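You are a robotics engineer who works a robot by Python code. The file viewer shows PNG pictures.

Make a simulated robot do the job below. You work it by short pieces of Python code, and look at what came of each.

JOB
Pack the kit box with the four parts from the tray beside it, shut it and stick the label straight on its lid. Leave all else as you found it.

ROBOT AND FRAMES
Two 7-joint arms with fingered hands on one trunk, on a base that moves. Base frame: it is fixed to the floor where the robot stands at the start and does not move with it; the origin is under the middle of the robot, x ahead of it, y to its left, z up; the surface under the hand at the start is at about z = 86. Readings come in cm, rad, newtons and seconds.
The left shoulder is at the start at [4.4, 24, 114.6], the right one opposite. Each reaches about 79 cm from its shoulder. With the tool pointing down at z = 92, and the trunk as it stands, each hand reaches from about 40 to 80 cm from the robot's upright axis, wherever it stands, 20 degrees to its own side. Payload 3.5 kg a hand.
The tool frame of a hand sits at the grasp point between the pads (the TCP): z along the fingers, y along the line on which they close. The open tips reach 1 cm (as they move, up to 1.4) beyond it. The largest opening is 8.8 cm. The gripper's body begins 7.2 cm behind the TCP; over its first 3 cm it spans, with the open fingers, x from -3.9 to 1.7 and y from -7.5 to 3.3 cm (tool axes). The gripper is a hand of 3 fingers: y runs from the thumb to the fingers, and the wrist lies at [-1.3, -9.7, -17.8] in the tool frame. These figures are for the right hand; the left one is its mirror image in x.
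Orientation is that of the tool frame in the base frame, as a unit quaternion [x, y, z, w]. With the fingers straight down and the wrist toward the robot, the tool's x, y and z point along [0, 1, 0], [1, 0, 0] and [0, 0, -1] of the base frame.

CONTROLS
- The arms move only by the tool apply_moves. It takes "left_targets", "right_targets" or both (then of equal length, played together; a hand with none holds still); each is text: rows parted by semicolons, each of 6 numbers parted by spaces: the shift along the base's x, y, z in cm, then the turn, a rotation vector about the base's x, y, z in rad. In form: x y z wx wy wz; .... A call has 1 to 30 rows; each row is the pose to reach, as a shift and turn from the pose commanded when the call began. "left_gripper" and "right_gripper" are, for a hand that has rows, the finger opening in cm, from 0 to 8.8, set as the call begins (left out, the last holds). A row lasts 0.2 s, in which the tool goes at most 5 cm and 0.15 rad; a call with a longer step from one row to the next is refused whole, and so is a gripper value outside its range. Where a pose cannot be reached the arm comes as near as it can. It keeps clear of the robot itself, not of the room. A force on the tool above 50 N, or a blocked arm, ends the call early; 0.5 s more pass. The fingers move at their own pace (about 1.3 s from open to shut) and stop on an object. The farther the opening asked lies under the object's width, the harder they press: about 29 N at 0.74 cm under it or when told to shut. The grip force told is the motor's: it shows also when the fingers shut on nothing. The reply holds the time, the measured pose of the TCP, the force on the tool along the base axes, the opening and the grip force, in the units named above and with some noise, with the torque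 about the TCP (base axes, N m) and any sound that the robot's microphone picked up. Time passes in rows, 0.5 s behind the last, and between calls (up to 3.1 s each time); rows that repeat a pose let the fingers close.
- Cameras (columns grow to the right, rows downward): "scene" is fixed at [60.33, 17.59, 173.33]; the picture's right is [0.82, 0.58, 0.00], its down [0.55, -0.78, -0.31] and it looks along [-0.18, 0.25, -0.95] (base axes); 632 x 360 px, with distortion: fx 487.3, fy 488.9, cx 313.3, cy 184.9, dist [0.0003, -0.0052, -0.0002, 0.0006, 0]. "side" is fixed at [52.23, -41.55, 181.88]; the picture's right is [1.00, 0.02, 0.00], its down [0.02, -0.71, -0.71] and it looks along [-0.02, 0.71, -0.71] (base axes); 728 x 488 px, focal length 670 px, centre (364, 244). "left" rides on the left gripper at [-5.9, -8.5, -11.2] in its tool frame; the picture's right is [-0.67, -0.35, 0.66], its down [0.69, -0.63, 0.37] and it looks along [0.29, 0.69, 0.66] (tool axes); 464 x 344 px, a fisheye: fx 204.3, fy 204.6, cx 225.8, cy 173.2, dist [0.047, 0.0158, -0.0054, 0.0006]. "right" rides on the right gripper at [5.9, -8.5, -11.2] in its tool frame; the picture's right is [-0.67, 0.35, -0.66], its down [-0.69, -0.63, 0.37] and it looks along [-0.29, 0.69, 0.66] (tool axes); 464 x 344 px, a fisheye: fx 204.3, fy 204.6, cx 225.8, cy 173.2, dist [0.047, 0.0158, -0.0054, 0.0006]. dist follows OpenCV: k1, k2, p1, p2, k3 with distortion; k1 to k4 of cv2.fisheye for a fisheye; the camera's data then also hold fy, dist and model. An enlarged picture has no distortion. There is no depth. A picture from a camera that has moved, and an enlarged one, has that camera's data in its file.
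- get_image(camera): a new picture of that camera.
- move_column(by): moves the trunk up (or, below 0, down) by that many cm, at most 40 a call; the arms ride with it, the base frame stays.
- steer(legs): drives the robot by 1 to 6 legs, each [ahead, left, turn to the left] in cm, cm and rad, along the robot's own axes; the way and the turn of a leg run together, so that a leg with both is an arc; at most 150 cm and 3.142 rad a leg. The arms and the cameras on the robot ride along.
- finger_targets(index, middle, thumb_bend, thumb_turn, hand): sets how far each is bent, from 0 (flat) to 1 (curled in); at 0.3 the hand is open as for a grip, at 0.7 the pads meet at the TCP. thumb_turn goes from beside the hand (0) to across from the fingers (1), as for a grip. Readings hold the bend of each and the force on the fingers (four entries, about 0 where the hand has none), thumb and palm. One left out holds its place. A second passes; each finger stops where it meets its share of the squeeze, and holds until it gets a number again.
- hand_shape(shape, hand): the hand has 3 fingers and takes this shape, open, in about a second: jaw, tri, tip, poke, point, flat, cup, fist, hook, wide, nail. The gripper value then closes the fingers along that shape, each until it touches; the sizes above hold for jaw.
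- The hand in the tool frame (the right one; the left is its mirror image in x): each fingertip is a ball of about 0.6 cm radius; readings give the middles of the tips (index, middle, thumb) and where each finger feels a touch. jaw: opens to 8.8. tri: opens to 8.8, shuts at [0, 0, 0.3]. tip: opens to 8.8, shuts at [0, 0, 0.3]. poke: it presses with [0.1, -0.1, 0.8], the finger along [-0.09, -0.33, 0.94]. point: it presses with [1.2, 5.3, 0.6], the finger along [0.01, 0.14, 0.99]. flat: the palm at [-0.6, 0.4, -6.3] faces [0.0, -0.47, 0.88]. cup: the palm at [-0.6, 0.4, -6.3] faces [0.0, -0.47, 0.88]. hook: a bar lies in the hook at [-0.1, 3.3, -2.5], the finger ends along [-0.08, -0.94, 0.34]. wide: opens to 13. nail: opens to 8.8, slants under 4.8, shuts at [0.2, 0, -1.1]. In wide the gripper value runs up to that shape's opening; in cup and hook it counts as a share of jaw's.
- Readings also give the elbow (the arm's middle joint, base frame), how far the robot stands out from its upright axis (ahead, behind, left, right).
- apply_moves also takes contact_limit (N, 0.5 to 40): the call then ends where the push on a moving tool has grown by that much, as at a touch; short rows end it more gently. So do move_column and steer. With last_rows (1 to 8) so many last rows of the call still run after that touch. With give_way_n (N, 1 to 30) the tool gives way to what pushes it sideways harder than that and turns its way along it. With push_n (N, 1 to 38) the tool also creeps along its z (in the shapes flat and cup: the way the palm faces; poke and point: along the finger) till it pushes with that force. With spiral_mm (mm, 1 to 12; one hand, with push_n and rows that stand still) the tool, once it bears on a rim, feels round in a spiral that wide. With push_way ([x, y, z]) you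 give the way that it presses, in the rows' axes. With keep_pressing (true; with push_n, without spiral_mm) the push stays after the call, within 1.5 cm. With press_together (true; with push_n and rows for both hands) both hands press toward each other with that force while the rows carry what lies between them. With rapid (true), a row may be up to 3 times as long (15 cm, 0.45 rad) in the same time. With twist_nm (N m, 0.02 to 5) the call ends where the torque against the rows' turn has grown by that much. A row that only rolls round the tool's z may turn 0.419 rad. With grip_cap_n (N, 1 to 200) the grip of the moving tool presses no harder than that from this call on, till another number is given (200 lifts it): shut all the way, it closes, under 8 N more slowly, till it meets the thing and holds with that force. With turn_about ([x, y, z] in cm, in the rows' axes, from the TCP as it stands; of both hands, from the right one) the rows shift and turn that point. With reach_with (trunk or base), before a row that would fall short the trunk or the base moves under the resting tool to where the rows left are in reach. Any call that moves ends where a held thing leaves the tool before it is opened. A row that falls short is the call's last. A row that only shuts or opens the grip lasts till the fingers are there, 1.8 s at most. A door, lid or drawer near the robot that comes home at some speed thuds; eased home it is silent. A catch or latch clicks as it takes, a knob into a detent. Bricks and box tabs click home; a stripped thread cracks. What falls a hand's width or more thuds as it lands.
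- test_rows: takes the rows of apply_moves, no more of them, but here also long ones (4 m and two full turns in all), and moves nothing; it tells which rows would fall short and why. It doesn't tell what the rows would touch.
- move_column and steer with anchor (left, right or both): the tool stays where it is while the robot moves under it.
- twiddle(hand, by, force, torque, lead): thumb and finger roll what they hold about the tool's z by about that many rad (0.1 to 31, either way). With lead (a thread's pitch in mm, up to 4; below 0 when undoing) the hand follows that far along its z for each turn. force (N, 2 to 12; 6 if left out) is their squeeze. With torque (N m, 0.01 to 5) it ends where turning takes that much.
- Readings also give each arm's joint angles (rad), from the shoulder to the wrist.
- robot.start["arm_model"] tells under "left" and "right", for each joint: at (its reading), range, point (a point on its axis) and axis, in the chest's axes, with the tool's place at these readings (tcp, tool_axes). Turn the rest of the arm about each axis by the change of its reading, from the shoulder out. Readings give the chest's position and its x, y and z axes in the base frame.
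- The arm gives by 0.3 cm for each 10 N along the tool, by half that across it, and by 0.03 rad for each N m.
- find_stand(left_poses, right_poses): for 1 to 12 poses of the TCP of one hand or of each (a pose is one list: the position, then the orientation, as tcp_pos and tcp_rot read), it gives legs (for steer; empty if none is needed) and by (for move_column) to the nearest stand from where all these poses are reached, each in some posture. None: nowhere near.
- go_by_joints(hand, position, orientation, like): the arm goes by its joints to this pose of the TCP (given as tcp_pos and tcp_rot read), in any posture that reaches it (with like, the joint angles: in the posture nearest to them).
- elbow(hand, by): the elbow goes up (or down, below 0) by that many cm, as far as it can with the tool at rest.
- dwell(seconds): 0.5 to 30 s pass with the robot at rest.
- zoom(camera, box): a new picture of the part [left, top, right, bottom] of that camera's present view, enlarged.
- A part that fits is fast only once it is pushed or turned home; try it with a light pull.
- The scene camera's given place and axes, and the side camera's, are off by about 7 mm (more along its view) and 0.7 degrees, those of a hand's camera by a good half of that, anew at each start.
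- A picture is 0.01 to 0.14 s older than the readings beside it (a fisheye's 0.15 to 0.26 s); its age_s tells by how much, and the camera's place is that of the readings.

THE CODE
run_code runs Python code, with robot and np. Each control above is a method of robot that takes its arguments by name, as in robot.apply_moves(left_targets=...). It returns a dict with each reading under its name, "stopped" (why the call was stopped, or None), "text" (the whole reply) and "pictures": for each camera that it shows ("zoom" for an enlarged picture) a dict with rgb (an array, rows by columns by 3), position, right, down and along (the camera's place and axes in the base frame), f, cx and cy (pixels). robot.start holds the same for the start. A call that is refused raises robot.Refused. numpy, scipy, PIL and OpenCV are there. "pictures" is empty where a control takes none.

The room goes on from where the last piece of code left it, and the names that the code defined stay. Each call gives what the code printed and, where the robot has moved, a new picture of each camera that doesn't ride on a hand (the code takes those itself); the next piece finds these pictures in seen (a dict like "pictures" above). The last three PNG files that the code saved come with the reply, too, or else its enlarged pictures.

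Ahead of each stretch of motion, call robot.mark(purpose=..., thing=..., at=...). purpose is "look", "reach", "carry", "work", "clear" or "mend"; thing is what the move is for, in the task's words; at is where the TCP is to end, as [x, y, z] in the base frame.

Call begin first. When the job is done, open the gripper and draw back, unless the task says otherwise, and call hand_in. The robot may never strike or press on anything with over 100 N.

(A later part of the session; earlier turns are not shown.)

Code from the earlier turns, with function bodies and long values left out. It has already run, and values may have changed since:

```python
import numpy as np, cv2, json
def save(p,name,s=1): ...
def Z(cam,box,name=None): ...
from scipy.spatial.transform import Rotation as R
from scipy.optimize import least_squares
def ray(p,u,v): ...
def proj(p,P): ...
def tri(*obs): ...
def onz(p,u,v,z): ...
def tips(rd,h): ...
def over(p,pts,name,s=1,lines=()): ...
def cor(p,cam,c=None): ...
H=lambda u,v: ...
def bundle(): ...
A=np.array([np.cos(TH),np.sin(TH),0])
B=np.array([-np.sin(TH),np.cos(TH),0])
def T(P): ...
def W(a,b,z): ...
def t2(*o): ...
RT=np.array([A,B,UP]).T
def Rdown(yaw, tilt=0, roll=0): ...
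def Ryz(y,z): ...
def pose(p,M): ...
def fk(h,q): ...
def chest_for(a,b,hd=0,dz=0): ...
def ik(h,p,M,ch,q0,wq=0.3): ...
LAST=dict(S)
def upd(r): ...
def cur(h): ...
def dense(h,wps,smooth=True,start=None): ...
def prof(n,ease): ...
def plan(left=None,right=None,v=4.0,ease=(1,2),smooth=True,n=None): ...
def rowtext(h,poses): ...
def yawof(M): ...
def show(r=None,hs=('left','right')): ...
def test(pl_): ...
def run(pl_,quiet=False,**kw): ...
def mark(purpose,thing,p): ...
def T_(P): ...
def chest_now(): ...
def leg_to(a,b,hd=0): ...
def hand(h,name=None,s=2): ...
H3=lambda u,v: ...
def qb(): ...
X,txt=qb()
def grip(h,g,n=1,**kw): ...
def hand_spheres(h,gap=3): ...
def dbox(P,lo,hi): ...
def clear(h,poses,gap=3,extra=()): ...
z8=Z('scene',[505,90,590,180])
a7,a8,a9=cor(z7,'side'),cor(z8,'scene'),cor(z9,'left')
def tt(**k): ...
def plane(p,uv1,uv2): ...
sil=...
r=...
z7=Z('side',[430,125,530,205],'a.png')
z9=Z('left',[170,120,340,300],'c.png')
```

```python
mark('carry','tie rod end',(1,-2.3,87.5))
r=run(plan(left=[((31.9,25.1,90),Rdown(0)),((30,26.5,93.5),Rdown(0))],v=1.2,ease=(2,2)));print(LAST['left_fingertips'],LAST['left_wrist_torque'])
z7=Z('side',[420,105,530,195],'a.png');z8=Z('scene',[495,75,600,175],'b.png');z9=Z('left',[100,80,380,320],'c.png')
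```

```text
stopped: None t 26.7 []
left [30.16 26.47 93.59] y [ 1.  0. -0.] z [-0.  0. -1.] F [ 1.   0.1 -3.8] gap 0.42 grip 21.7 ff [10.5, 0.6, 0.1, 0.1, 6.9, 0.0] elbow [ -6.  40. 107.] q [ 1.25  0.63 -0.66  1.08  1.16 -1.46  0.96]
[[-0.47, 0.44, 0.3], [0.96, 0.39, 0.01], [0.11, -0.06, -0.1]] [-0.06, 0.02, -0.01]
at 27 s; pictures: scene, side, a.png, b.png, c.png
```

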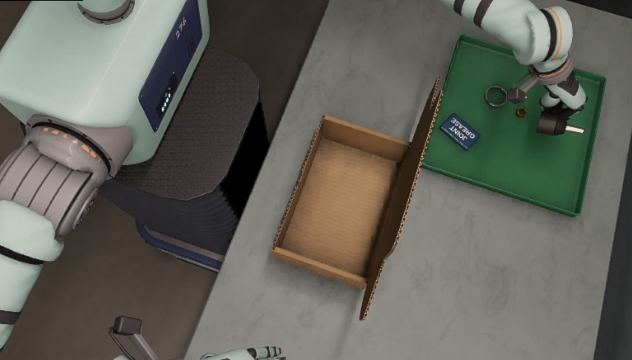

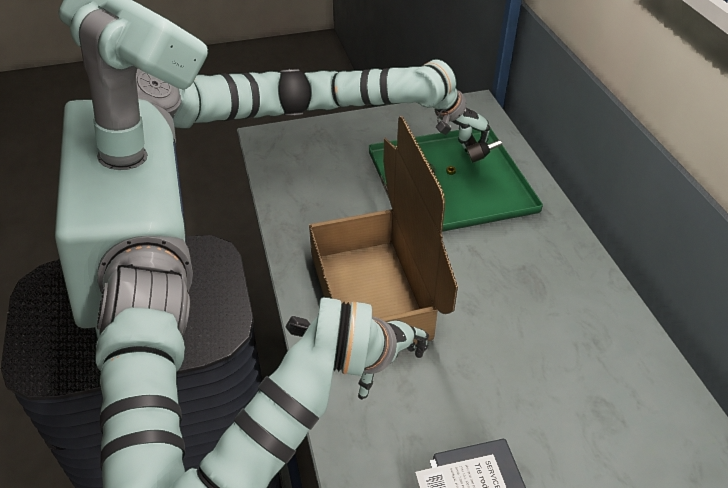

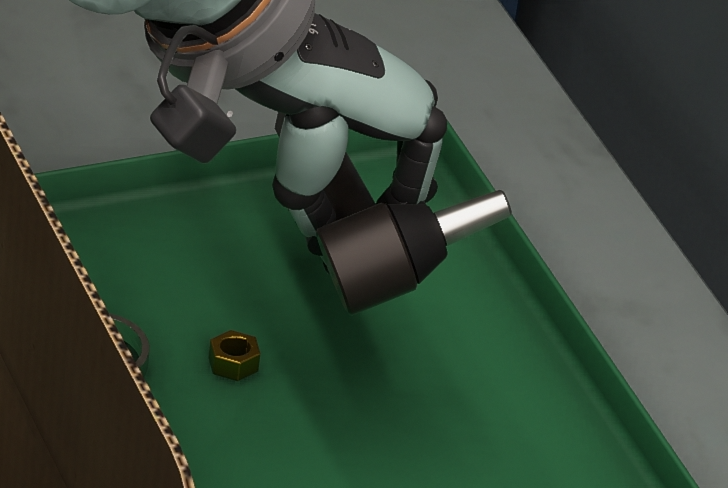

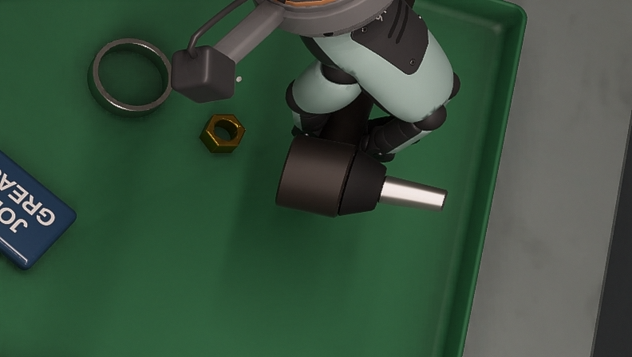

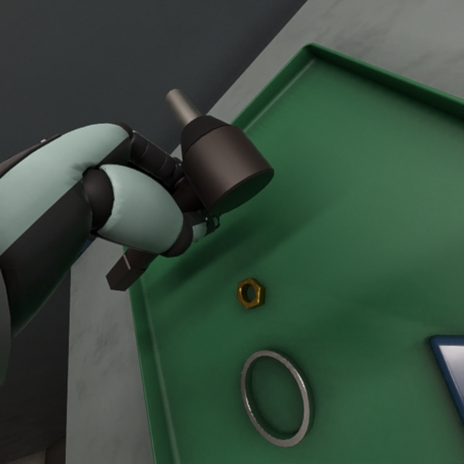

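```python
a7,a8,a9=cor(z7,'side'),cor(z8,'scene'),cor(z9,'left')
st,_=t2((a7,506,203),(a8,446,200),(a9,172,93));hf,_=t2((a7,335,271),(a8,284,169),(a9,243,191));print(st,hf,np.linalg.norm(st-hf))
ax=(st-hf)/np.linalg.norm(st-hf);hc=hf+ax*1.8
o,d=ray(a9,114,283);ts=np.linspace(10,30,400);Pp=np.array([T(o+t*d) for t in ts]);dist=np.linalg.norm(Pp-hc,axis=1)
for i in np.where(np.diff(np.sign(dist-14.2)))[0]: print('hex end',Pp[i],(Pp[i]-hc)@ax);he=Pp[i]
p,M=cur('left')
rod=[((hc-p)@M,2.4),((st-p)@M,.7),((he-p)@M,1.2),(((he+hc)/2-p)@M,1)]
print([(a.round(1),b) for a,b in rod])
```

```text
[34.77 22.81 98.23] [28.18 23.36 95.77] 7.055650218087634
hex end [31.72 36.97 93.53] -0.33554248288677585
[(array([-3.2, -0.3, -2.8]), 2.4), (array([-3.7,  4.6, -4.7]), 0.7), (array([10.5,  1.6,  0.1]), 1.2), (array([ 3.6,  0.6, -1.4]), 1)]
at 27 s; pictures: none, as the robot has not moved
```

```python
WP=[((18,31,98.5),Rdown(-8)),((5,29.5,99.5),Rdown(-15)),((-1,18,99.5),Rdown(-15)),((0.5,-1.5,98),Rdown(-10)),((1.1,-2.5,91),Rdown(-10))]
P1=plan(left=WP,v=3.0,ease=(2,2));clear('left',P1['left'],1,rod);print(len(P1['left']))
r=run(P1);print(LAST['left_fingertips'],LAST['left_wrist_torque'])
z5=Z('side',[290,170,470,370],'a.png');z6=Z('scene',[260,100,440,310],'b.png');pl3=hand('left','l.png')
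```

```text
{'lid': (2.3, 'row', 24, 'sph', 14), 'flaps': (2.3, 'row', 24, 'sph', 14), 'front': (5.0, 'row', 24, 'sph', 6), 'Lw': (2.9, 'row', 19, 'sph', 15), 'Rw': (4.0, 'row', 24, 'sph', 13)}
25
stopped: None t 32.7 []
left [ 1.1  -2.59 91.02] y [ 0.98 -0.18 -0.  ] z [-0. -0. -1.] F [ 0.5  0.5 -3.1] gap 0.39 grip 22.0 ff [10.1, 0.8, 0.0, 0.0, 9.9, 0.0] elbow [ -4.  29. 106.] q [ 1.39  0.31 -1.23  1.92  1.36 -2.12  2.28]
[[-0.28, 0.61, 0.26], [0.99, 0.46, 0.05], [0.12, 0.2, -0.12]] [-0.05, 0.01, 0.02]
at 33 s; pictures: scene, side, a.png, b.png, l.png
```

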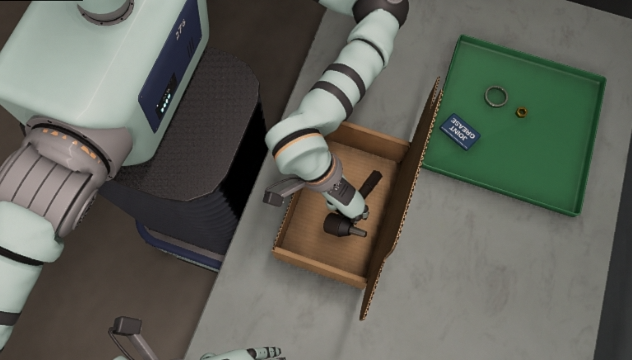

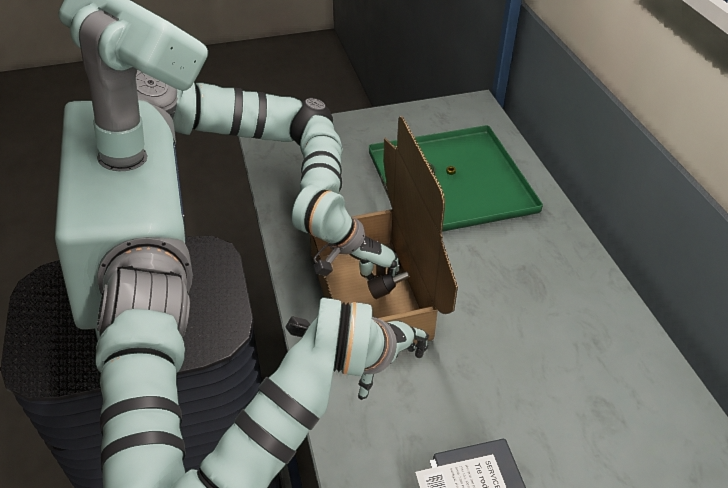

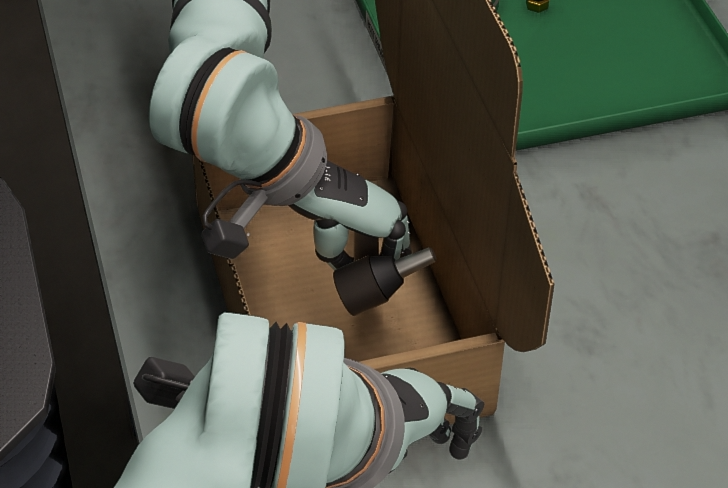

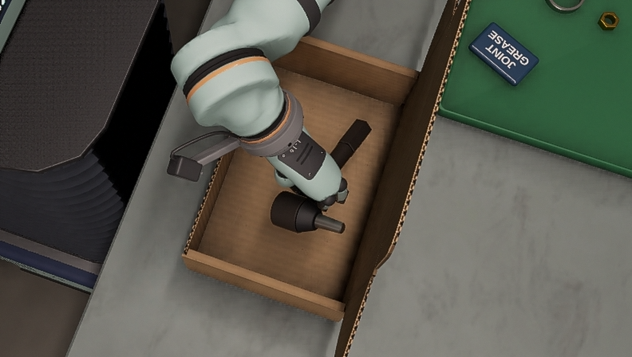

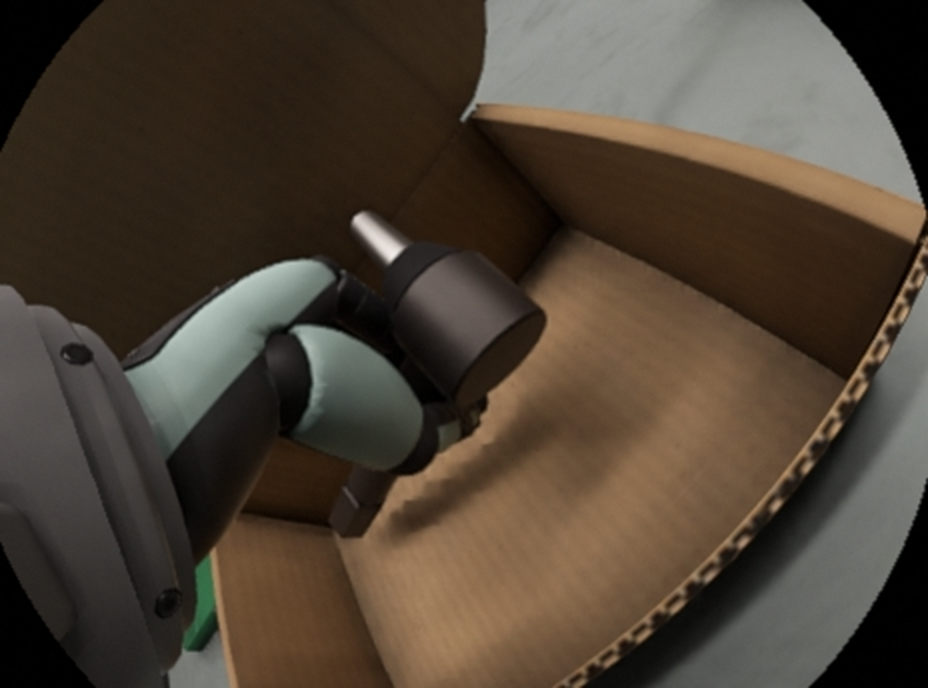

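```python
r=run(plan(left=[((0.8,-2.5,87.4),Rdown(-8))],v=0.6,ease=(0,2)),contact_limit=5);print(LAST['left_fingertips'],LAST['left_wrist_torque'])
z6=Z('scene',[260,100,440,310],'b.png');pl3=hand('left','l.png')
```

```text
stopped: None t 34.7 []
left [ 0.63 -2.33 87.4 ] y [ 0.99 -0.14  0.  ] z [ 0.  0. -1.] F [-0.1 -0.1 -2.5] gap 0.39 grip 22.2 ff [11.0, 0.1, 0.0, 0.0, 10.5, 0.1] elbow [ -5.  29. 104.] q [ 1.34  0.29 -1.29  1.89  1.27 -2.1   2.32]
[[-0.28, 0.61, 0.26], [0.98, 0.45, 0.14], [0.24, 0.19, -0.24]] [0.0, 0.01, -0.01]
at 35 s; pictures: scene, side, b.png, l.png
```

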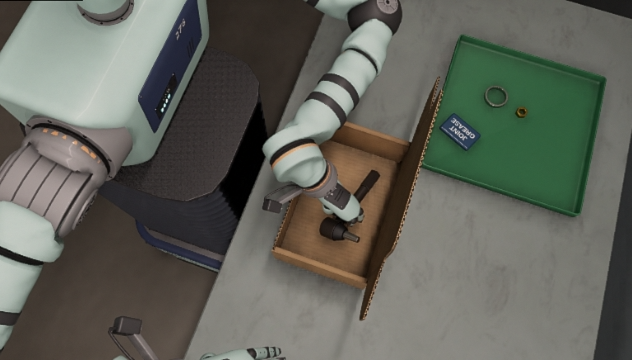

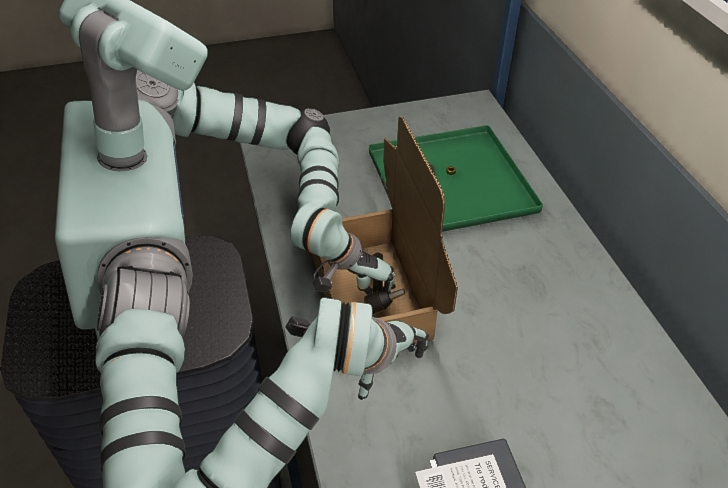

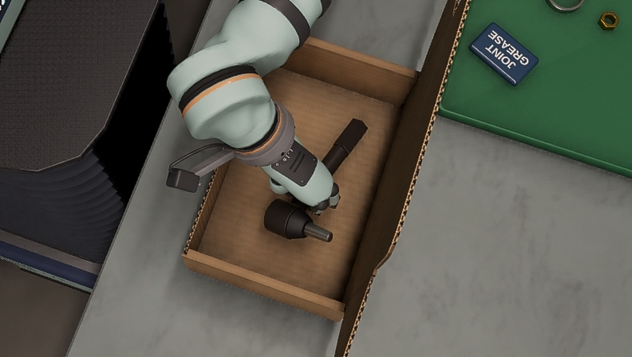

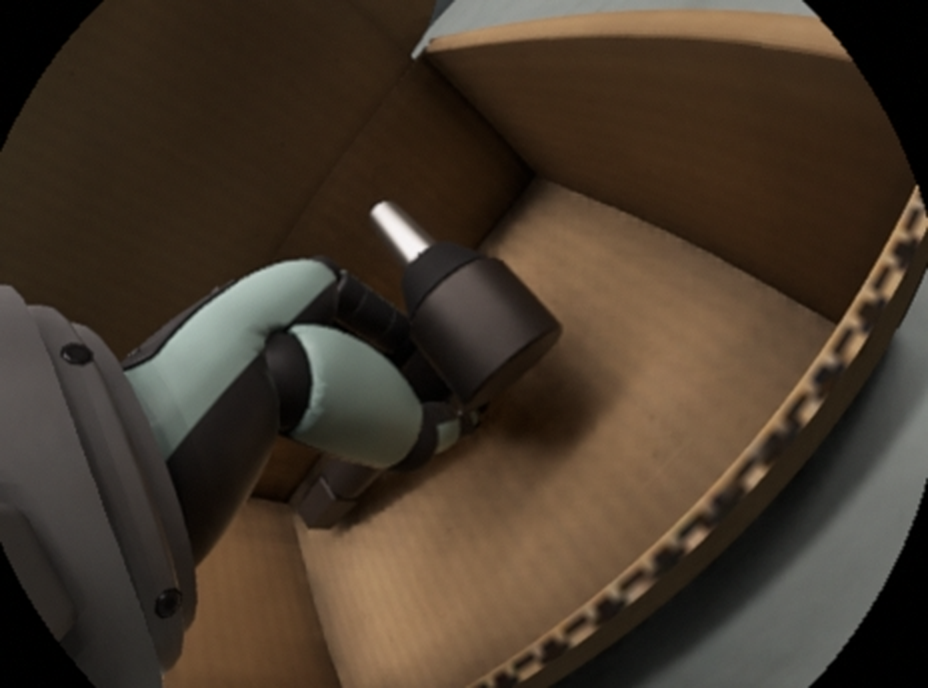

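```python
mark('clear','tie rod end',(0.6,-2.3,97))
r=upd(robot.apply_moves(left_targets='0 0 0.03 0 0 0;0 0 0.05 0 0 0;0 0 0.05 0 0 0;0 0 0.1 0 0 0',left_gripper=3.8));show(r,('left',))
z6=Z('scene',[260,100,440,310],'b.png');pl3=hand('left','l.png')
g=[T(X[n]) for n in('g1','g2','g3','g4')];gc=np.mean(g,0);d=(g[1]-g[0]+g[2]-g[3])/2;e=(g[3]-g[0]+g[2]-g[1])/2
print(gc,np.linalg.norm(d),np.degrees(np.arctan2(d[1],d[0])),np.linalg.norm(e),np.degrees(np.arctan2(e[1],e[0])))
WP=[((0.3,-2,96),Rdown(-12)),((-1,14,99),Rdown(-40)),((5,26,98),Rdown(-75)),((14,25,95),Rdown(-105)),((16.95,21.6,91),Rdown(-114.5))]
P1=plan(left=WP,v=4.2,ease=(2,2));clear('left',P1['left'],6);test(P1)
test(plan(left=WP+[((16.95,21.6,87.2),Rdown(-114.5))]))
```

```text
stopped: None t 36.6 []
left [ 0.69 -2.47 87.43] y [ 0.99 -0.14  0.  ] z [ 0.  0. -1.] F [-0.1 -0.4  0.5] gap 3.87 grip 0.0 ff [0.0, 0.0, 0.0, 0.0, 0.1, 0.0] elbow [ -5.  29. 104.] q [ 1.34  0.29 -1.29  1.89  1.27 -2.09  2.31]
[16.945  21.5925 87.48  ] 6.7566726278546305 -24.2509459022828 4.161493121464938 -115.79499298355968
{'lid': (1.7, 'row', 0, 'sph', 4), 'flaps': (1.3, 'row', 13, 'sph', 3), 'front': (3.4, 'row', 0, 'sph', 10), 'Lw': (3.3, 'row', 7, 'sph', 0), 'Rw': (5.6, 'row', 0, 'sph', 12)}
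{'left': 18} every row is in reach
left fingertips at the last pose, as now bent (base frame): [[60.7, 62.9, 90.7], [62.0, 62.8, 90.7], [61.8, 67.9, 90.8]]
{'left': 20} every row is in reach
left fingertips at the last pose, as now bent (base frame): [[60.7, 62.9, 86.9], [62.0, 62.8, 86.9], [61.8, 67.9, 87.0]]
at 37 s; pictures: scene, side, b.png, l.png
```

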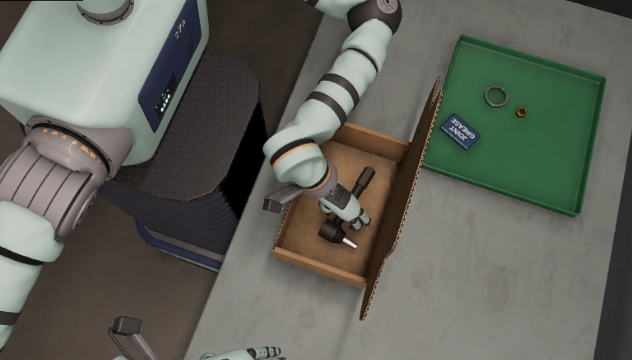

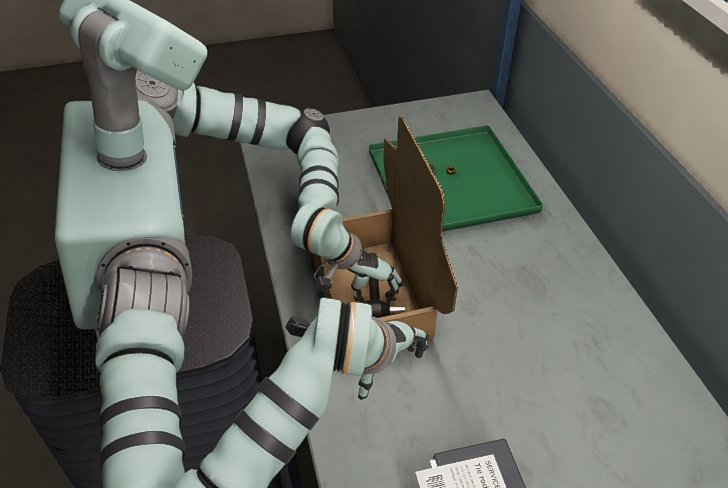

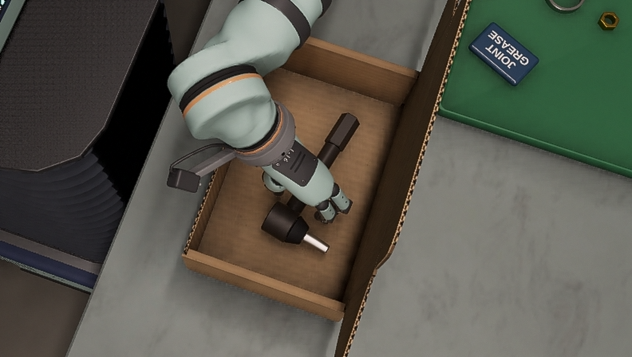

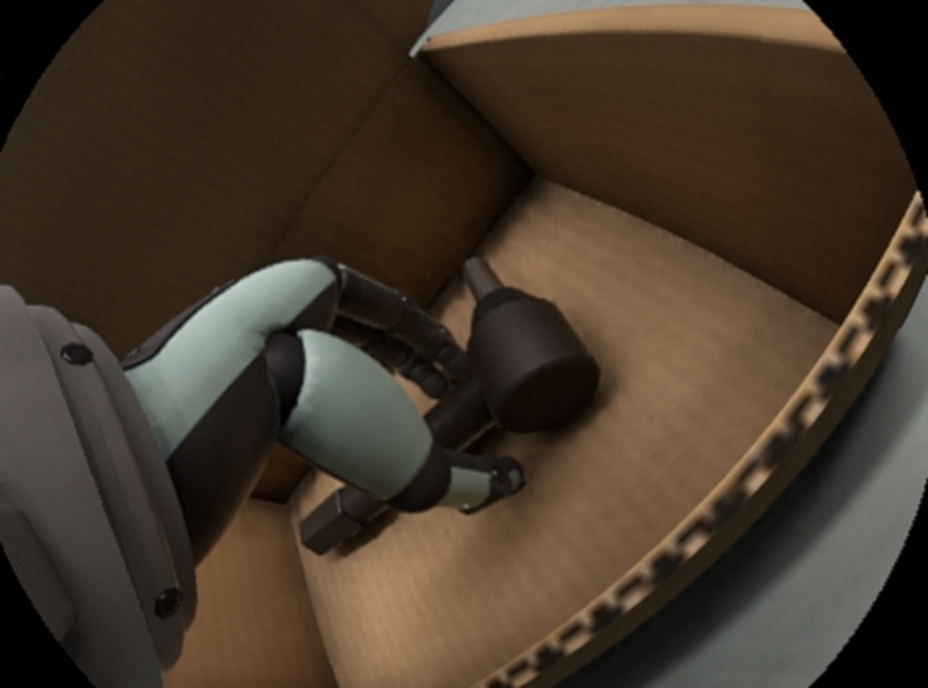

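```python
WP=[((0.2,-2,95.5),Rdown(-12)),((-1.5,14,99),Rdown(-40)),((5,28,98),Rdown(-75)),((14.5,26.5,95),Rdown(-105)),((16.95,21.6,90.5),Rdown(-115))]
P1=plan(left=WP,v=4.2,ease=(2,2));clear('left',P1['left'],5.6)
mark('reach','grease sachet',(16.95,21.6,87.4))
r=run(P1,left_gripper=5.6);print(LAST['left_fingertips'])
z9=Z('left',[140,100,380,320]);over(cor(z9,'left'),[X[n] for n in('g1','g2','g3','g4')]+list(tips(LAST,'left')),'c.png',2)
z8=Z('scene',[430,95,500,165]);over(cor(z8,'scene'),[X[n] for n in('g1','g2','g3','g4')]+list(tips(LAST,'left')),'b.png',1)
```

```text
{'lid': (1.8, 'row', 0, 'sph', 4), 'flaps': (1.9, 'row', 1, 'sph', 4), 'front': (3.4, 'row', 0, 'sph', 10), 'Lw': (3.3, 'row', 7, 'sph', 0), 'Rw': (5.5, 'row', 0, 'sph', 12)}
stopped: None t 40.9 []
left [17.11 21.71 90.4 ] y [-0.42 -0.91 -0.  ] z [-0.    0.01 -1.  ] F [-0.6  1.  -0.9] gap 5.48 grip 0.0 ff [0.1, 0.1, 0.1, 0.0, 0.0, 0.0] elbow [ -6.  38. 105.] q [ 1.23  0.55 -0.55  0.88  2.32 -2.18 -0.77]
[[-0.61, 3.38, 0.32], [0.85, 3.44, 0.37], [-0.01, -3.34, 0.15]]
at 41 s; pictures: scene, side, c.png, b.png
```

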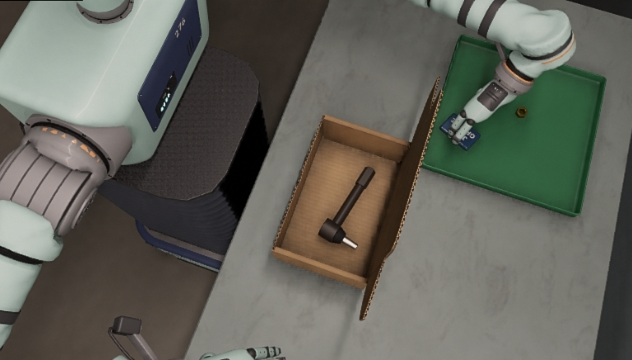

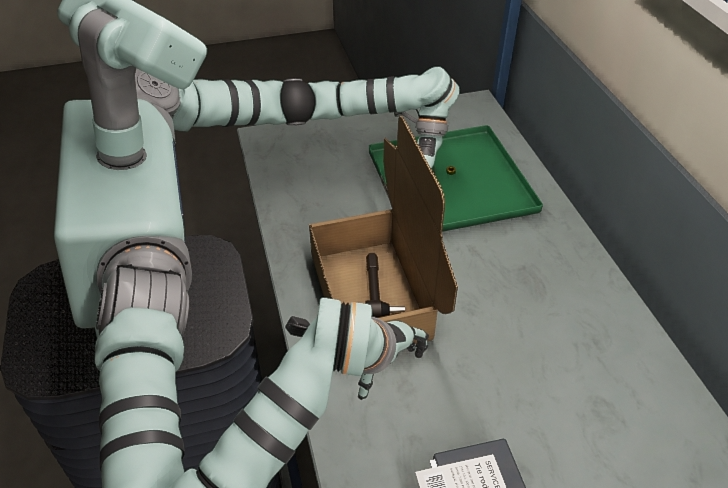

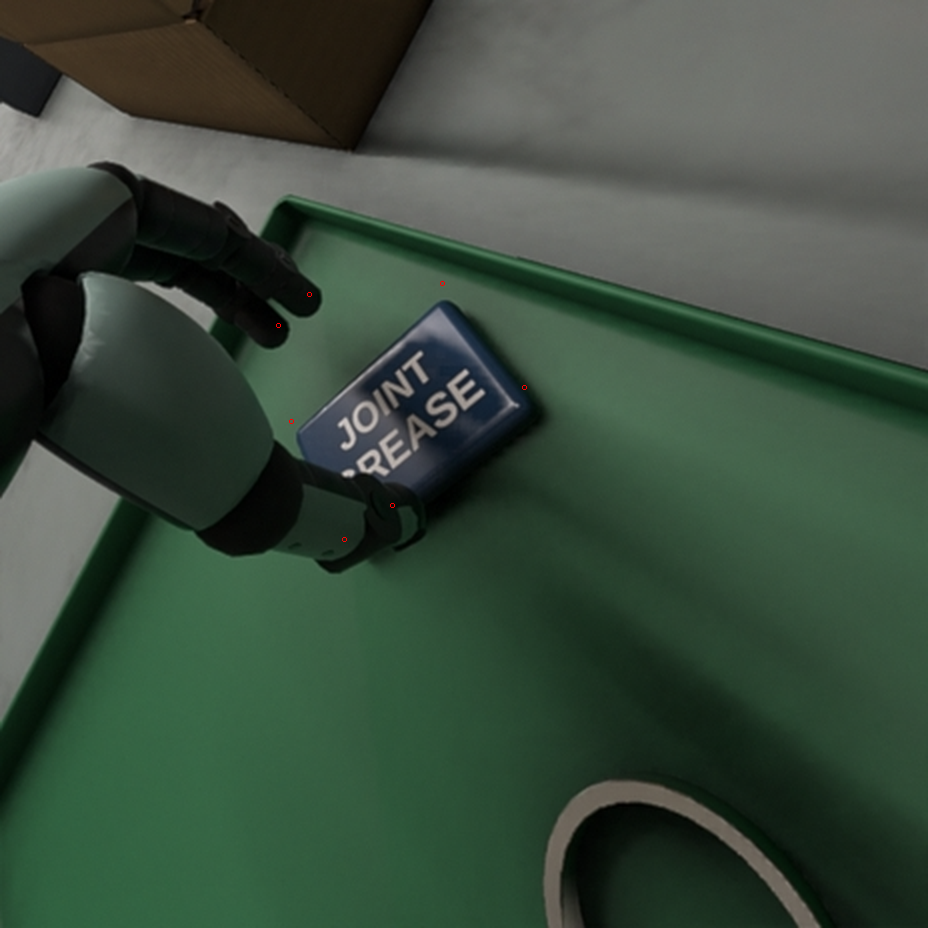

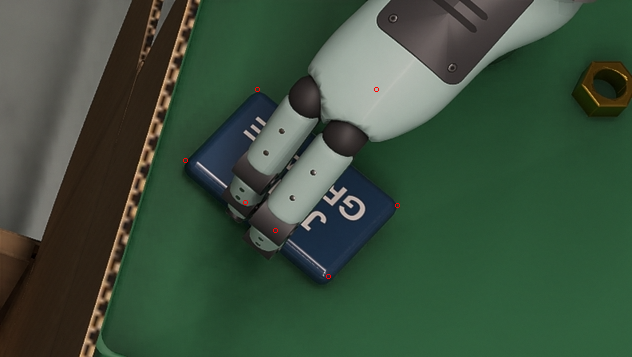

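```python
a8,a9=cor(z8,'scene'),cor(z9,'left')
g4,e4=t2((a9,*H(444,299)),(a8,183,163));g3,e3=t2((a9,*H(297,432)),(a8,323,283));g1,e1=t2((a9,*H(538,405)),(a8,258,91));print(g4,e4,g3,e3,g1,e1,(g1+g3)/2)
gc=(g1+g3)/2
if np.linalg.norm(gc[:2]-[16.95,21.6])<0.7:
    r=run(plan(left=[((gc[0],gc[1],88.3),Rdown(-115)),((gc[0],gc[1],87.15),Rdown(-115))],v=0.6,ease=(0,2)),contact_limit=2.5)
    r=grip('left',0,4,grip_cap_n=8);print(LAST['left_fingertips'])
z9=Z('left',[140,100,380,320],'c.png')
```

```text
[13.13 21.17 87.08] [0.2, 0.2] [19.27 18.28 87.02] [0.16, 0.16] [14.93 25.11 86.98] [0.05, 0.05] [17.1   21.695 87.   ]
stopped: None t 42.6 []
left [16.84 21.65 87.34] y [-0.42 -0.91  0.  ] z [ 0. -0. -1.] F [-0.3  0.2  1.5] gap 5.48 grip 0.2 ff [0.2, 1.6, 0.0, 0.0, 0.0, 0.1] elbow [ -6.  38. 104.] q [ 1.19  0.51 -0.54  0.85  2.25 -2.13 -0.86]
stopped: None t 44.1 []
left [16.83 21.63 87.35] y [-0.42 -0.91  0.  ] z [ 0. -0. -1.] F [-0.4 -0.4  1.8] gap 4.08 grip 8.0 ff [5.9, 3.0, 0.1, 0.0, 7.9, 0.1] elbow [ -6.  38. 104.] q [ 1.19  0.51 -0.54  0.85  2.25 -2.13 -0.86]
[[-0.48, 2.61, 0.36], [0.91, 2.76, 0.36], [0.0, -2.65, 0.16]]
at 44 s; pictures: scene, side, c.png
```

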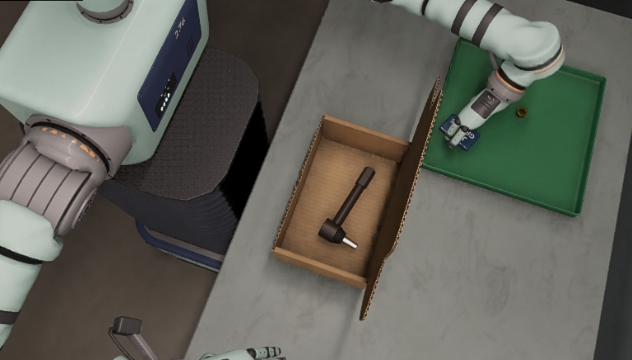

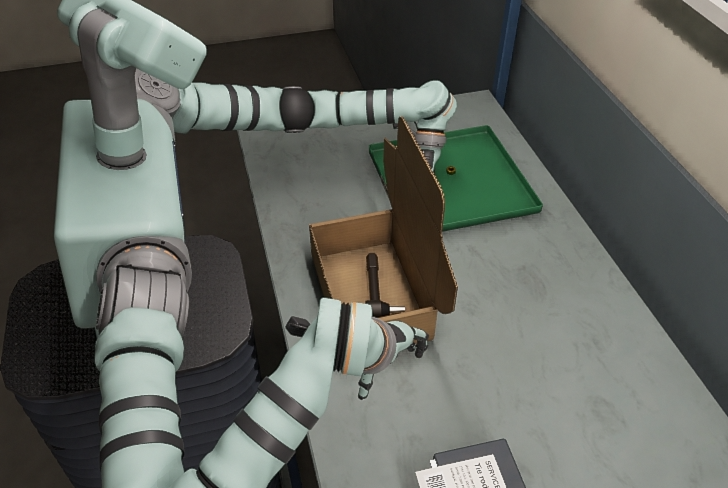

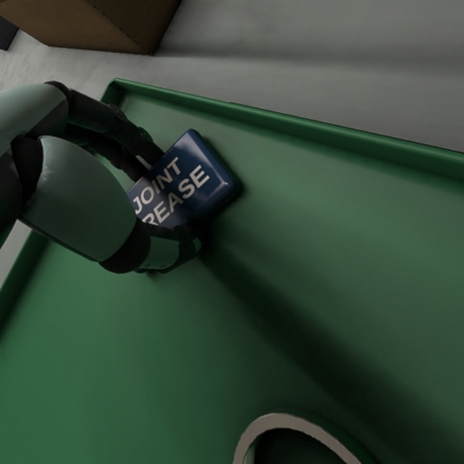

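```python
z6=Z('scene',[280,140,410,280],'b.png');a8=cor(z6,'scene')
s1=cor(seen['scene'],'scene')
print('head',T(onz(s1,331,231,88.3)),'hex end',T(onz(s1,371,169,87.5)),'stud',T(onz(s1,356,246,88)))
WP=[((16.3,23,91),Rdown(-113)),((13,28,96),Rdown(-95)),((4,28,98),Rdown(-65)),((-2.8,16,98),Rdown(-35)),((-3,5,96),Rdown(-25)),((-3,4.2,89.5),Rdown(-25))]
P1=plan(left=WP,v=3.6,ease=(2,2));clear('left',P1['left'],4.2,[((3,0,.3),2),((-3,0,.3),2)]);test(P1)
clear('left',[(np.array([-3,4.2,87.4]),Rdown(-25))],5.3)
```

```text
head [-0.21 -5.31 88.3 ] hex end [ 3.06  8.49 87.5 ] stud [ 4.82 -6.34 88.  ]
{'lid': (5.8, 'row', 17, 'sph', 4), 'flaps': (3.9, 'row', 6, 'sph', 3), 'front': (0.8, 'row', 18, 'sph', 5), 'Lw': (0.4, 'row', 15, 'sph', 13), 'Rw': (11.5, 'row', 19, 'sph', 14)}
{'left': 20} every row is in reach
left fingertips at the last pose, as now bent (base frame): [[49.8, 42.2, 89.1], [50.1, 43.5, 89.1], [44.7, 43.5, 89.2]]
{'lid': (5.6, 'row', 0, 'sph', 4), 'flaps': (6.5, 'row', 0, 'sph', 4), 'front': (0.5, 'row', 0, 'sph', 6), 'Lw': (2.8, 'row', 0, 'sph', 10), 'Rw': (12.7, 'row', 0, 'sph', 3)}
at 44 s; pictures: scene, side, b.png
```

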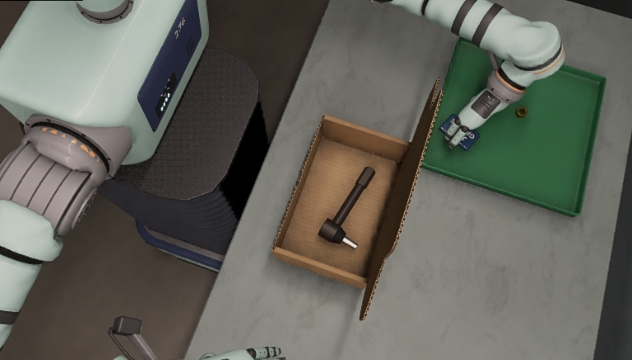

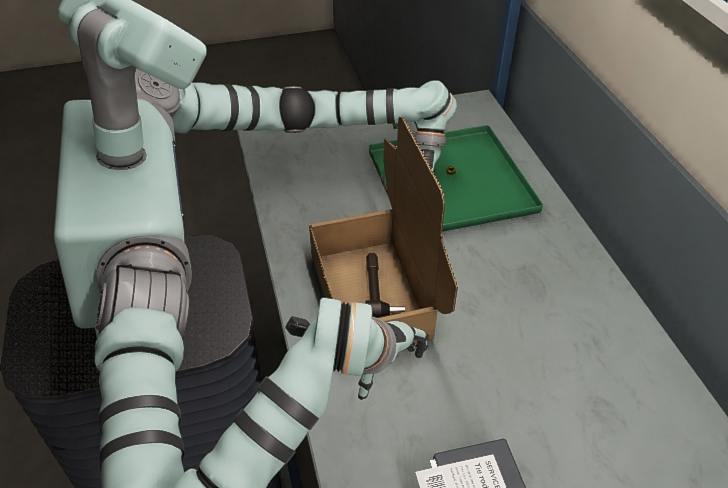

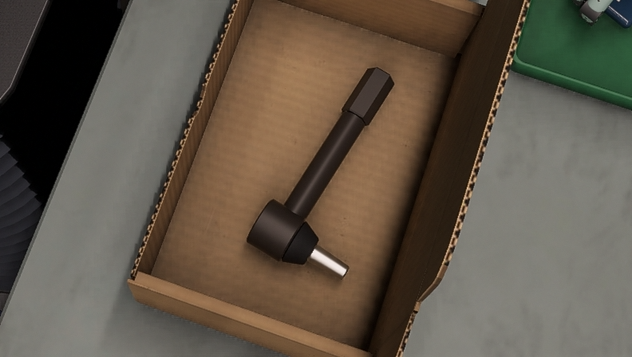

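```python
WP=[((16.3,23,91),Rdown(-113)),((13,28,96),Rdown(-100)),((4,27,98.5),Rdown(-90)),((-2,15,98.5),Rdown(-90)),((-2.5,6,96.5),Rdown(-90)),((-2.5,5.8,89),Rdown(-90))]
P1=plan(left=WP,v=3.6,ease=(2,2));clear('left',P1['left'],4.2,[((2.4,0,.3),1.3),((-2.4,0,.3),1.3)]);clear('left',[(np.array([-2.5,5.8,87.4]),Rdown(-90))],5.3)
mark('carry','grease sachet',(-2.5,5.8,87.4))
r=run(P1)
z6=Z('scene',[280,110,430,280],'b.png');z9=Z('left',[140,100,380,320],'c.png')
```

```text
{'lid': (4.8, 'row', 16, 'sph', 10), 'flaps': (3.5, 'row', 5, 'sph', 4), 'front': (1.6, 'row', 14, 'sph', 14), 'Lw': (1.7, 'row', 16, 'sph', 6), 'Rw': (12.7, 'row', 16, 'sph', 3)}
{'lid': (4.8, 'row', 0, 'sph', 10), 'flaps': (4.2, 'row', 0, 'sph', 11), 'front': (3.1, 'row', 0, 'sph', 12), 'Lw': (1.6, 'row', 0, 'sph', 6), 'Rw': (12.5, 'row', 0, 'sph', 3)}
stopped: None t 47.9 []
left [-2.26  5.72 89.05] y [-0. -1.  0.] z [-0. -0. -1.] F [-1.2  0.4  0.7] gap 4.02 grip 7.5 ff [4.5, 2.6, 0.0, 0.1, 7.7, 0.1] elbow [-11.  41.  97.] q [ 0.9   0.56 -0.76  2.02  1.69 -1.62  0.21]
at 48 s; pictures: scene, side, b.png, c.png
```

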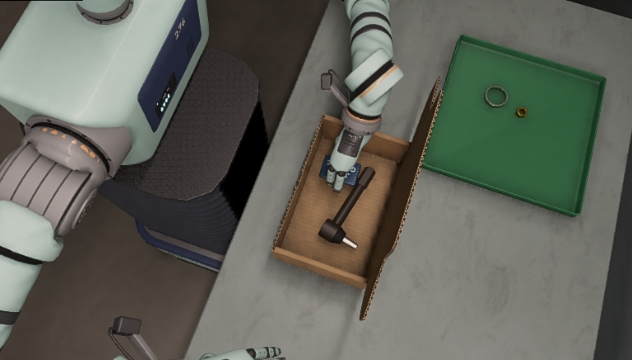

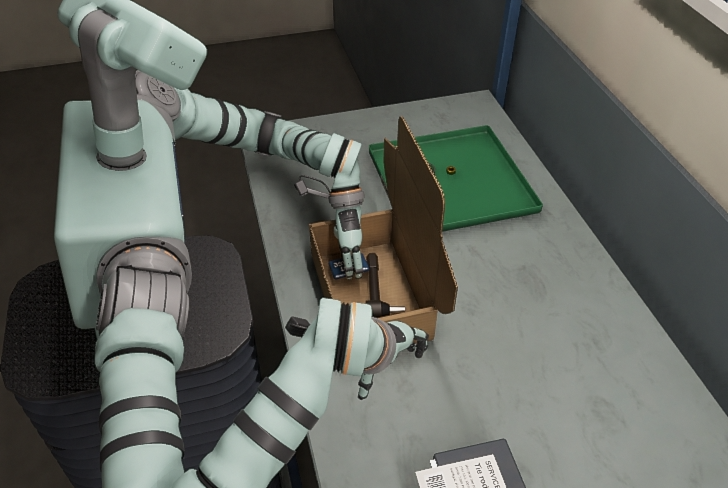

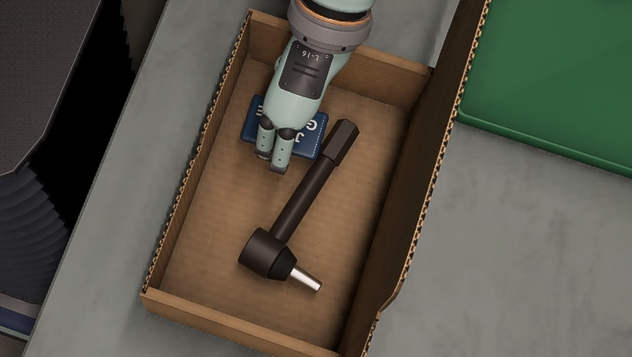

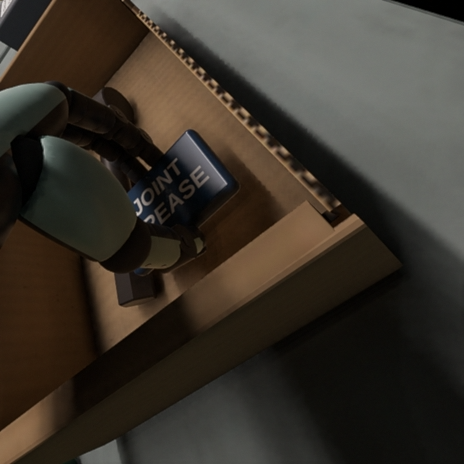

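```python
r=run(plan(left=[((-2.75,5.8,87.3),Rdown(-90))],v=0.6,ease=(0,2)),contact_limit=2.5)
mark('clear','grease sachet',(-2.7,5.8,97))
r=grip('left',5.4,1)
WP=[((-2.7,5.6,96),Rdown(-90)),((-1,16,99),Rdown(-80)),((7,29,98),Rdown(-65)),((18,31.5,94.5),Rdown(-50)),((21.86,31.25,90.3),Rdown(-50))]
P1=plan(left=WP,v=4.2,ease=(2,2));clear('left',P1['left'],5.6)
mark('reach','ring',(21.86,31.25,87.35))
r=run(P1,left_gripper=5.8);print(LAST['left_fingertips'])
z9=Z('left',[140,100,380,320]);over(cor(z9,'left'),[X['ring']+2.2*(np.cos(t)*A+np.sin(t)*B) for t in np.arange(12)*np.pi/6]+[X['nut']]+list(tips(LAST,'left')),'c.png',2)
z6=Z('scene',[280,110,430,280],'b.png')
```

```text
stopped: None t 49.2 []
left [-2.89  6.09 87.34] y [-0. -1.  0.] z [-0. -0. -1.] F [ 0.1 -0.9  1.8] gap 4.02 grip 8.4 ff [5.3, 4.1, 0.0, 0.0, 8.0, 0.0] elbow [-13.  41.  96.] q [ 0.85  0.56 -0.77  2.03  1.64 -1.6   0.18]
stopped: None t 50.4 []
left [-2.9   6.11 87.32] y [-0. -1.  0.] z [-0. -0. -1.] F [-0.1  0.9 -0.4] gap 5.4 grip 0.0 ff [0.0, 0.7, 0.0, 0.0, 0.0, 0.1] elbow [-13.  41.  96.] q [ 0.85  0.56 -0.77  2.03  1.64 -1.6   0.18]
{'lid': (5.0, 'row', 2, 'sph', 10), 'flaps': (2.3, 'row', 7, 'sph', 4), 'front': (3.1, 'row', 0, 'sph', 7), 'Lw': (1.4, 'row', 0, 'sph', 5), 'Rw': (12.3, 'row', 1, 'sph', 4)}
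stopped: None t 53.9 []
left [21.65 30.84 90.21] y [ 0.64 -0.77 -0.01] z [-0.    0.01 -1.  ] F [-0.  -0.5 -0.3] gap 5.72 grip 0.1 ff [0.0, 0.1, 0.0, 0.0, 0.1, 0.0] elbow [-11.  46. 102.] q [ 0.97  0.77 -0.39  1.25  1.72 -1.53 -0.1 ]
[[-0.55, 3.5, 0.27], [0.91, 3.51, 0.28], [0.06, -3.58, 0.17]]
at 54 s; pictures: scene, side, c.png, b.png
```

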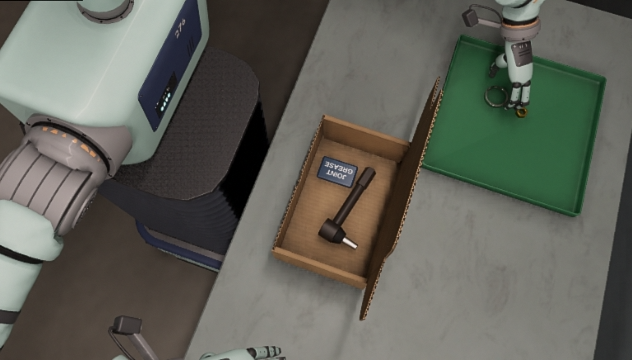

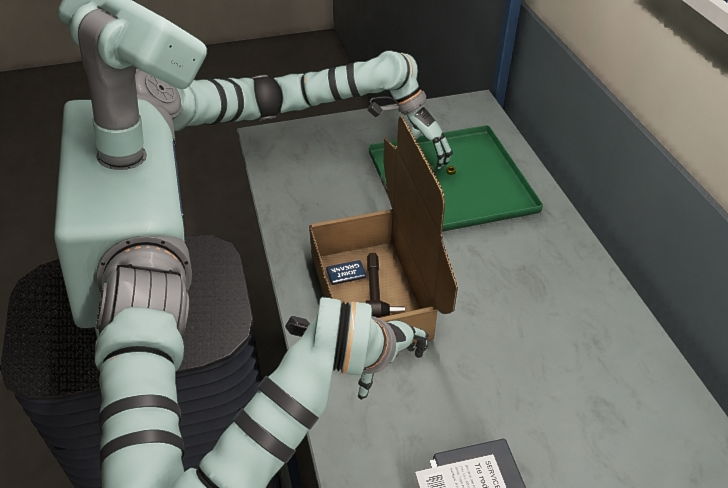

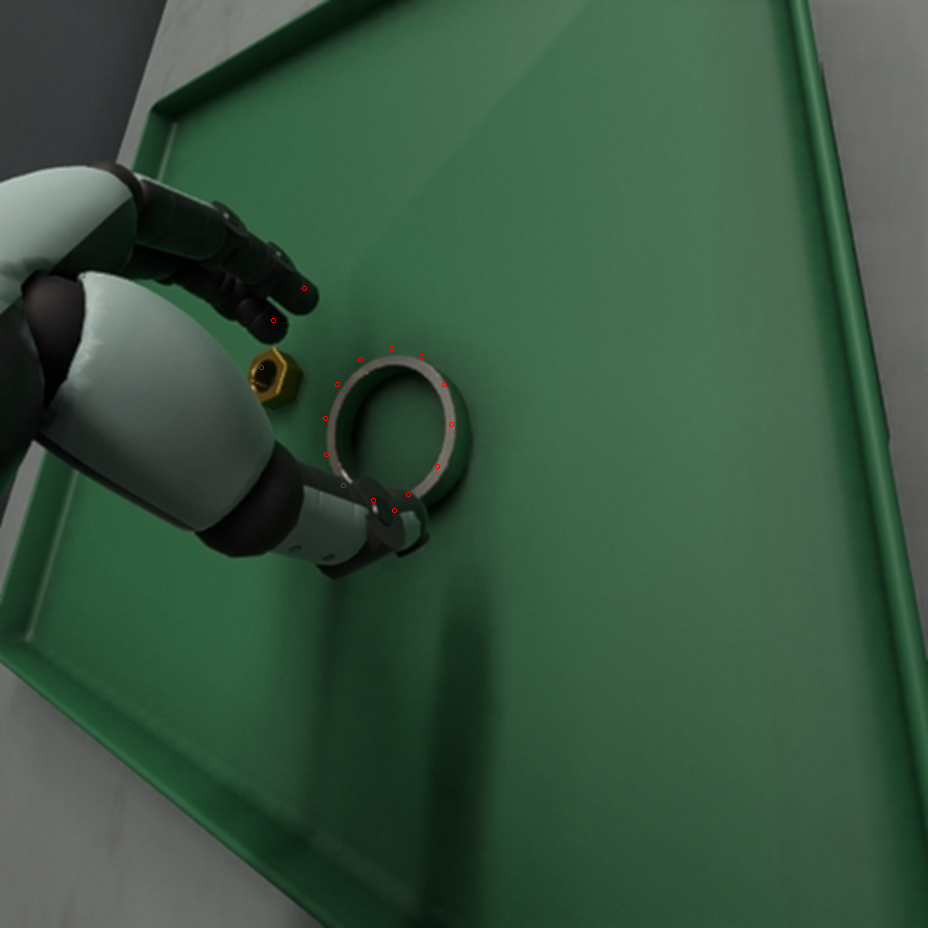

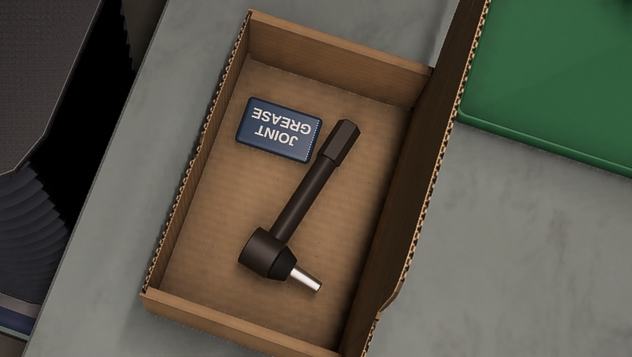

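```python
import re
def cmd(h):
    t=robot.test_rows(**{h+'_targets':'0 0 0 0 0 0'})['text']
    tp=np.array(json.loads(re.search(r'\(base frame\): (\[\[.*\]\])',t).group(1)))
    p,M=cur(h);return p+RT.T@(tp.mean(0)-tips(LAST,h).mean(0)),M
print(cmd('left')[0],cur('left')[0])
def rowtext(h,poses):
    p0,M0=cmd(h)
    return '; '.join(' '.join('%.4f'%x for x in np.r_[RT@(p-p0),RT@R.from_matrix(M@M0.T).as_rotvec()]) for p,M in poses)
r=run(plan(left=[((21.8,31.3,88.4),Rdown(-50)),((21.8,31.3,87.15),Rdown(-50))],v=0.6,ease=(0,2)),contact_limit=2.5)
r=grip('left',0,4,grip_cap_n=8);print(LAST['left_fingertips'])
z9=Z('left',[140,100,380,320],'c.png')
```

```text
[21.88838444 31.06103698 90.14697557] [21.65341228 30.84360164 90.21      ]
stopped: stopped in row 7 (left hand): the force on the tool changed by as much as was asked; the commanded pose now lies on the row's line, as far along as the tool got t 56.1 []
left [21.77 31.18 87.46] y [ 0.65 -0.76  0.  ] z [ 0. -0. -1.] F [ 0.8  0.2 -0.4] gap 5.72 grip 0.2 ff [0.0, 0.0, 0.1, 0.0, 0.0, 0.0] elbow [-11.  46. 101.] q [ 0.92  0.74 -0.39  1.22  1.68 -1.47 -0.17]
stopped: None t 57.7 []
left [21.94 31.39 87.42] y [ 0.65 -0.76  0.  ] z [ 0. -0. -1.] F [-0.   0.3  1.6] gap 3.98 grip 8.0 ff [5.0, 2.8, 0.1, 0.0, 7.3, 0.1] elbow [-11.  46. 101.] q [ 0.93  0.74 -0.38  1.21  1.68 -1.47 -0.17]
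[[-0.53, 2.5, 0.31], [0.91, 2.57, 0.3], [-0.01, -2.58, 0.16]]
at 58 s; pictures: scene, side, c.png
```

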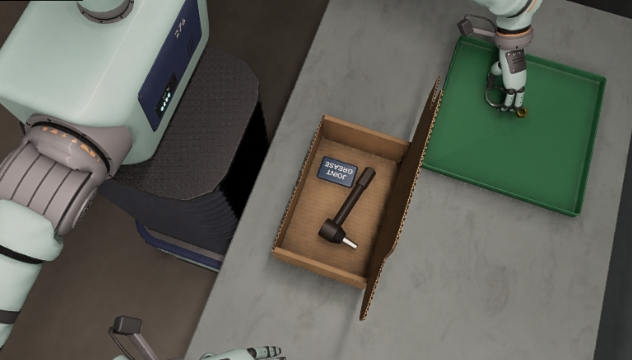

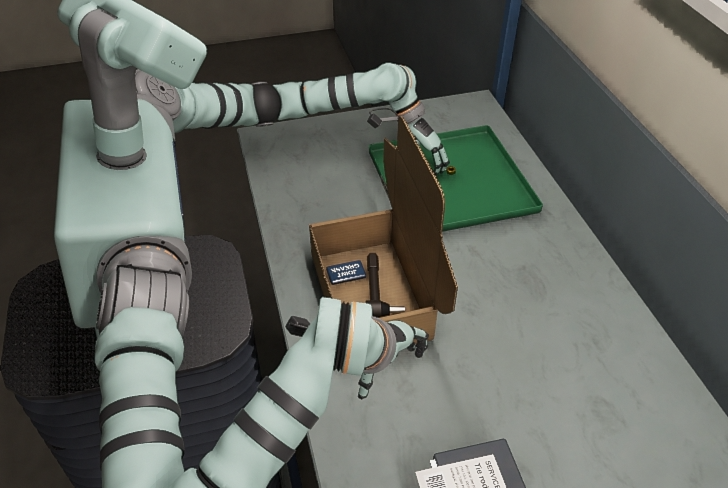

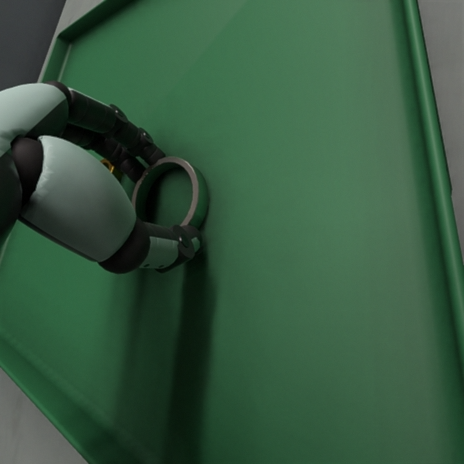

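```python
WP=[((21,31.4,91),Rdown(-50)),((15,31,96),Rdown(-60)),((4,26,98.5),Rdown(-80)),((-2.5,13,98.5),Rdown(-92)),((-3.3,1,96),Rdown(-97)),((-3.3,-0.1,89.3),Rdown(-97))]
P1=plan(left=WP,v=3.8,ease=(2,2));clear('left',P1['left'],4.2,[((0,0,.3),2.2)])
mark('carry','ring',(-3.3,-0.1,87.4))
r=run(P1)
z6=Z('scene',[280,110,430,280],'b.png');z9=Z('left',[140,100,380,320],'c.png')
```

```text
{'lid': (3.8, 'row', 15, 'sph', 11), 'flaps': (2.8, 'row', 7, 'sph', 4), 'front': (2.3, 'row', 15, 'sph', 13), 'Lw': (1.3, 'row', 11, 'sph', 13), 'Rw': (6.7, 'row', 17, 'sph', 4)}
stopped: None t 61.7 []
left [-3.350e+00 -5.000e-02  8.937e+01] y [-0.12 -0.99 -0.  ] z [ 0.  0. -1.] F [ 0.7 -0.3 -0.5] gap 3.92 grip 7.6 ff [3.9, 2.6, 0.0, 0.0, 6.6, 0.1] elbow [-9. 35. 97.] q [ 1.    0.4  -0.83  1.9   1.69 -1.64  0.18]
at 62 s; pictures: scene, side, b.png, c.png
```

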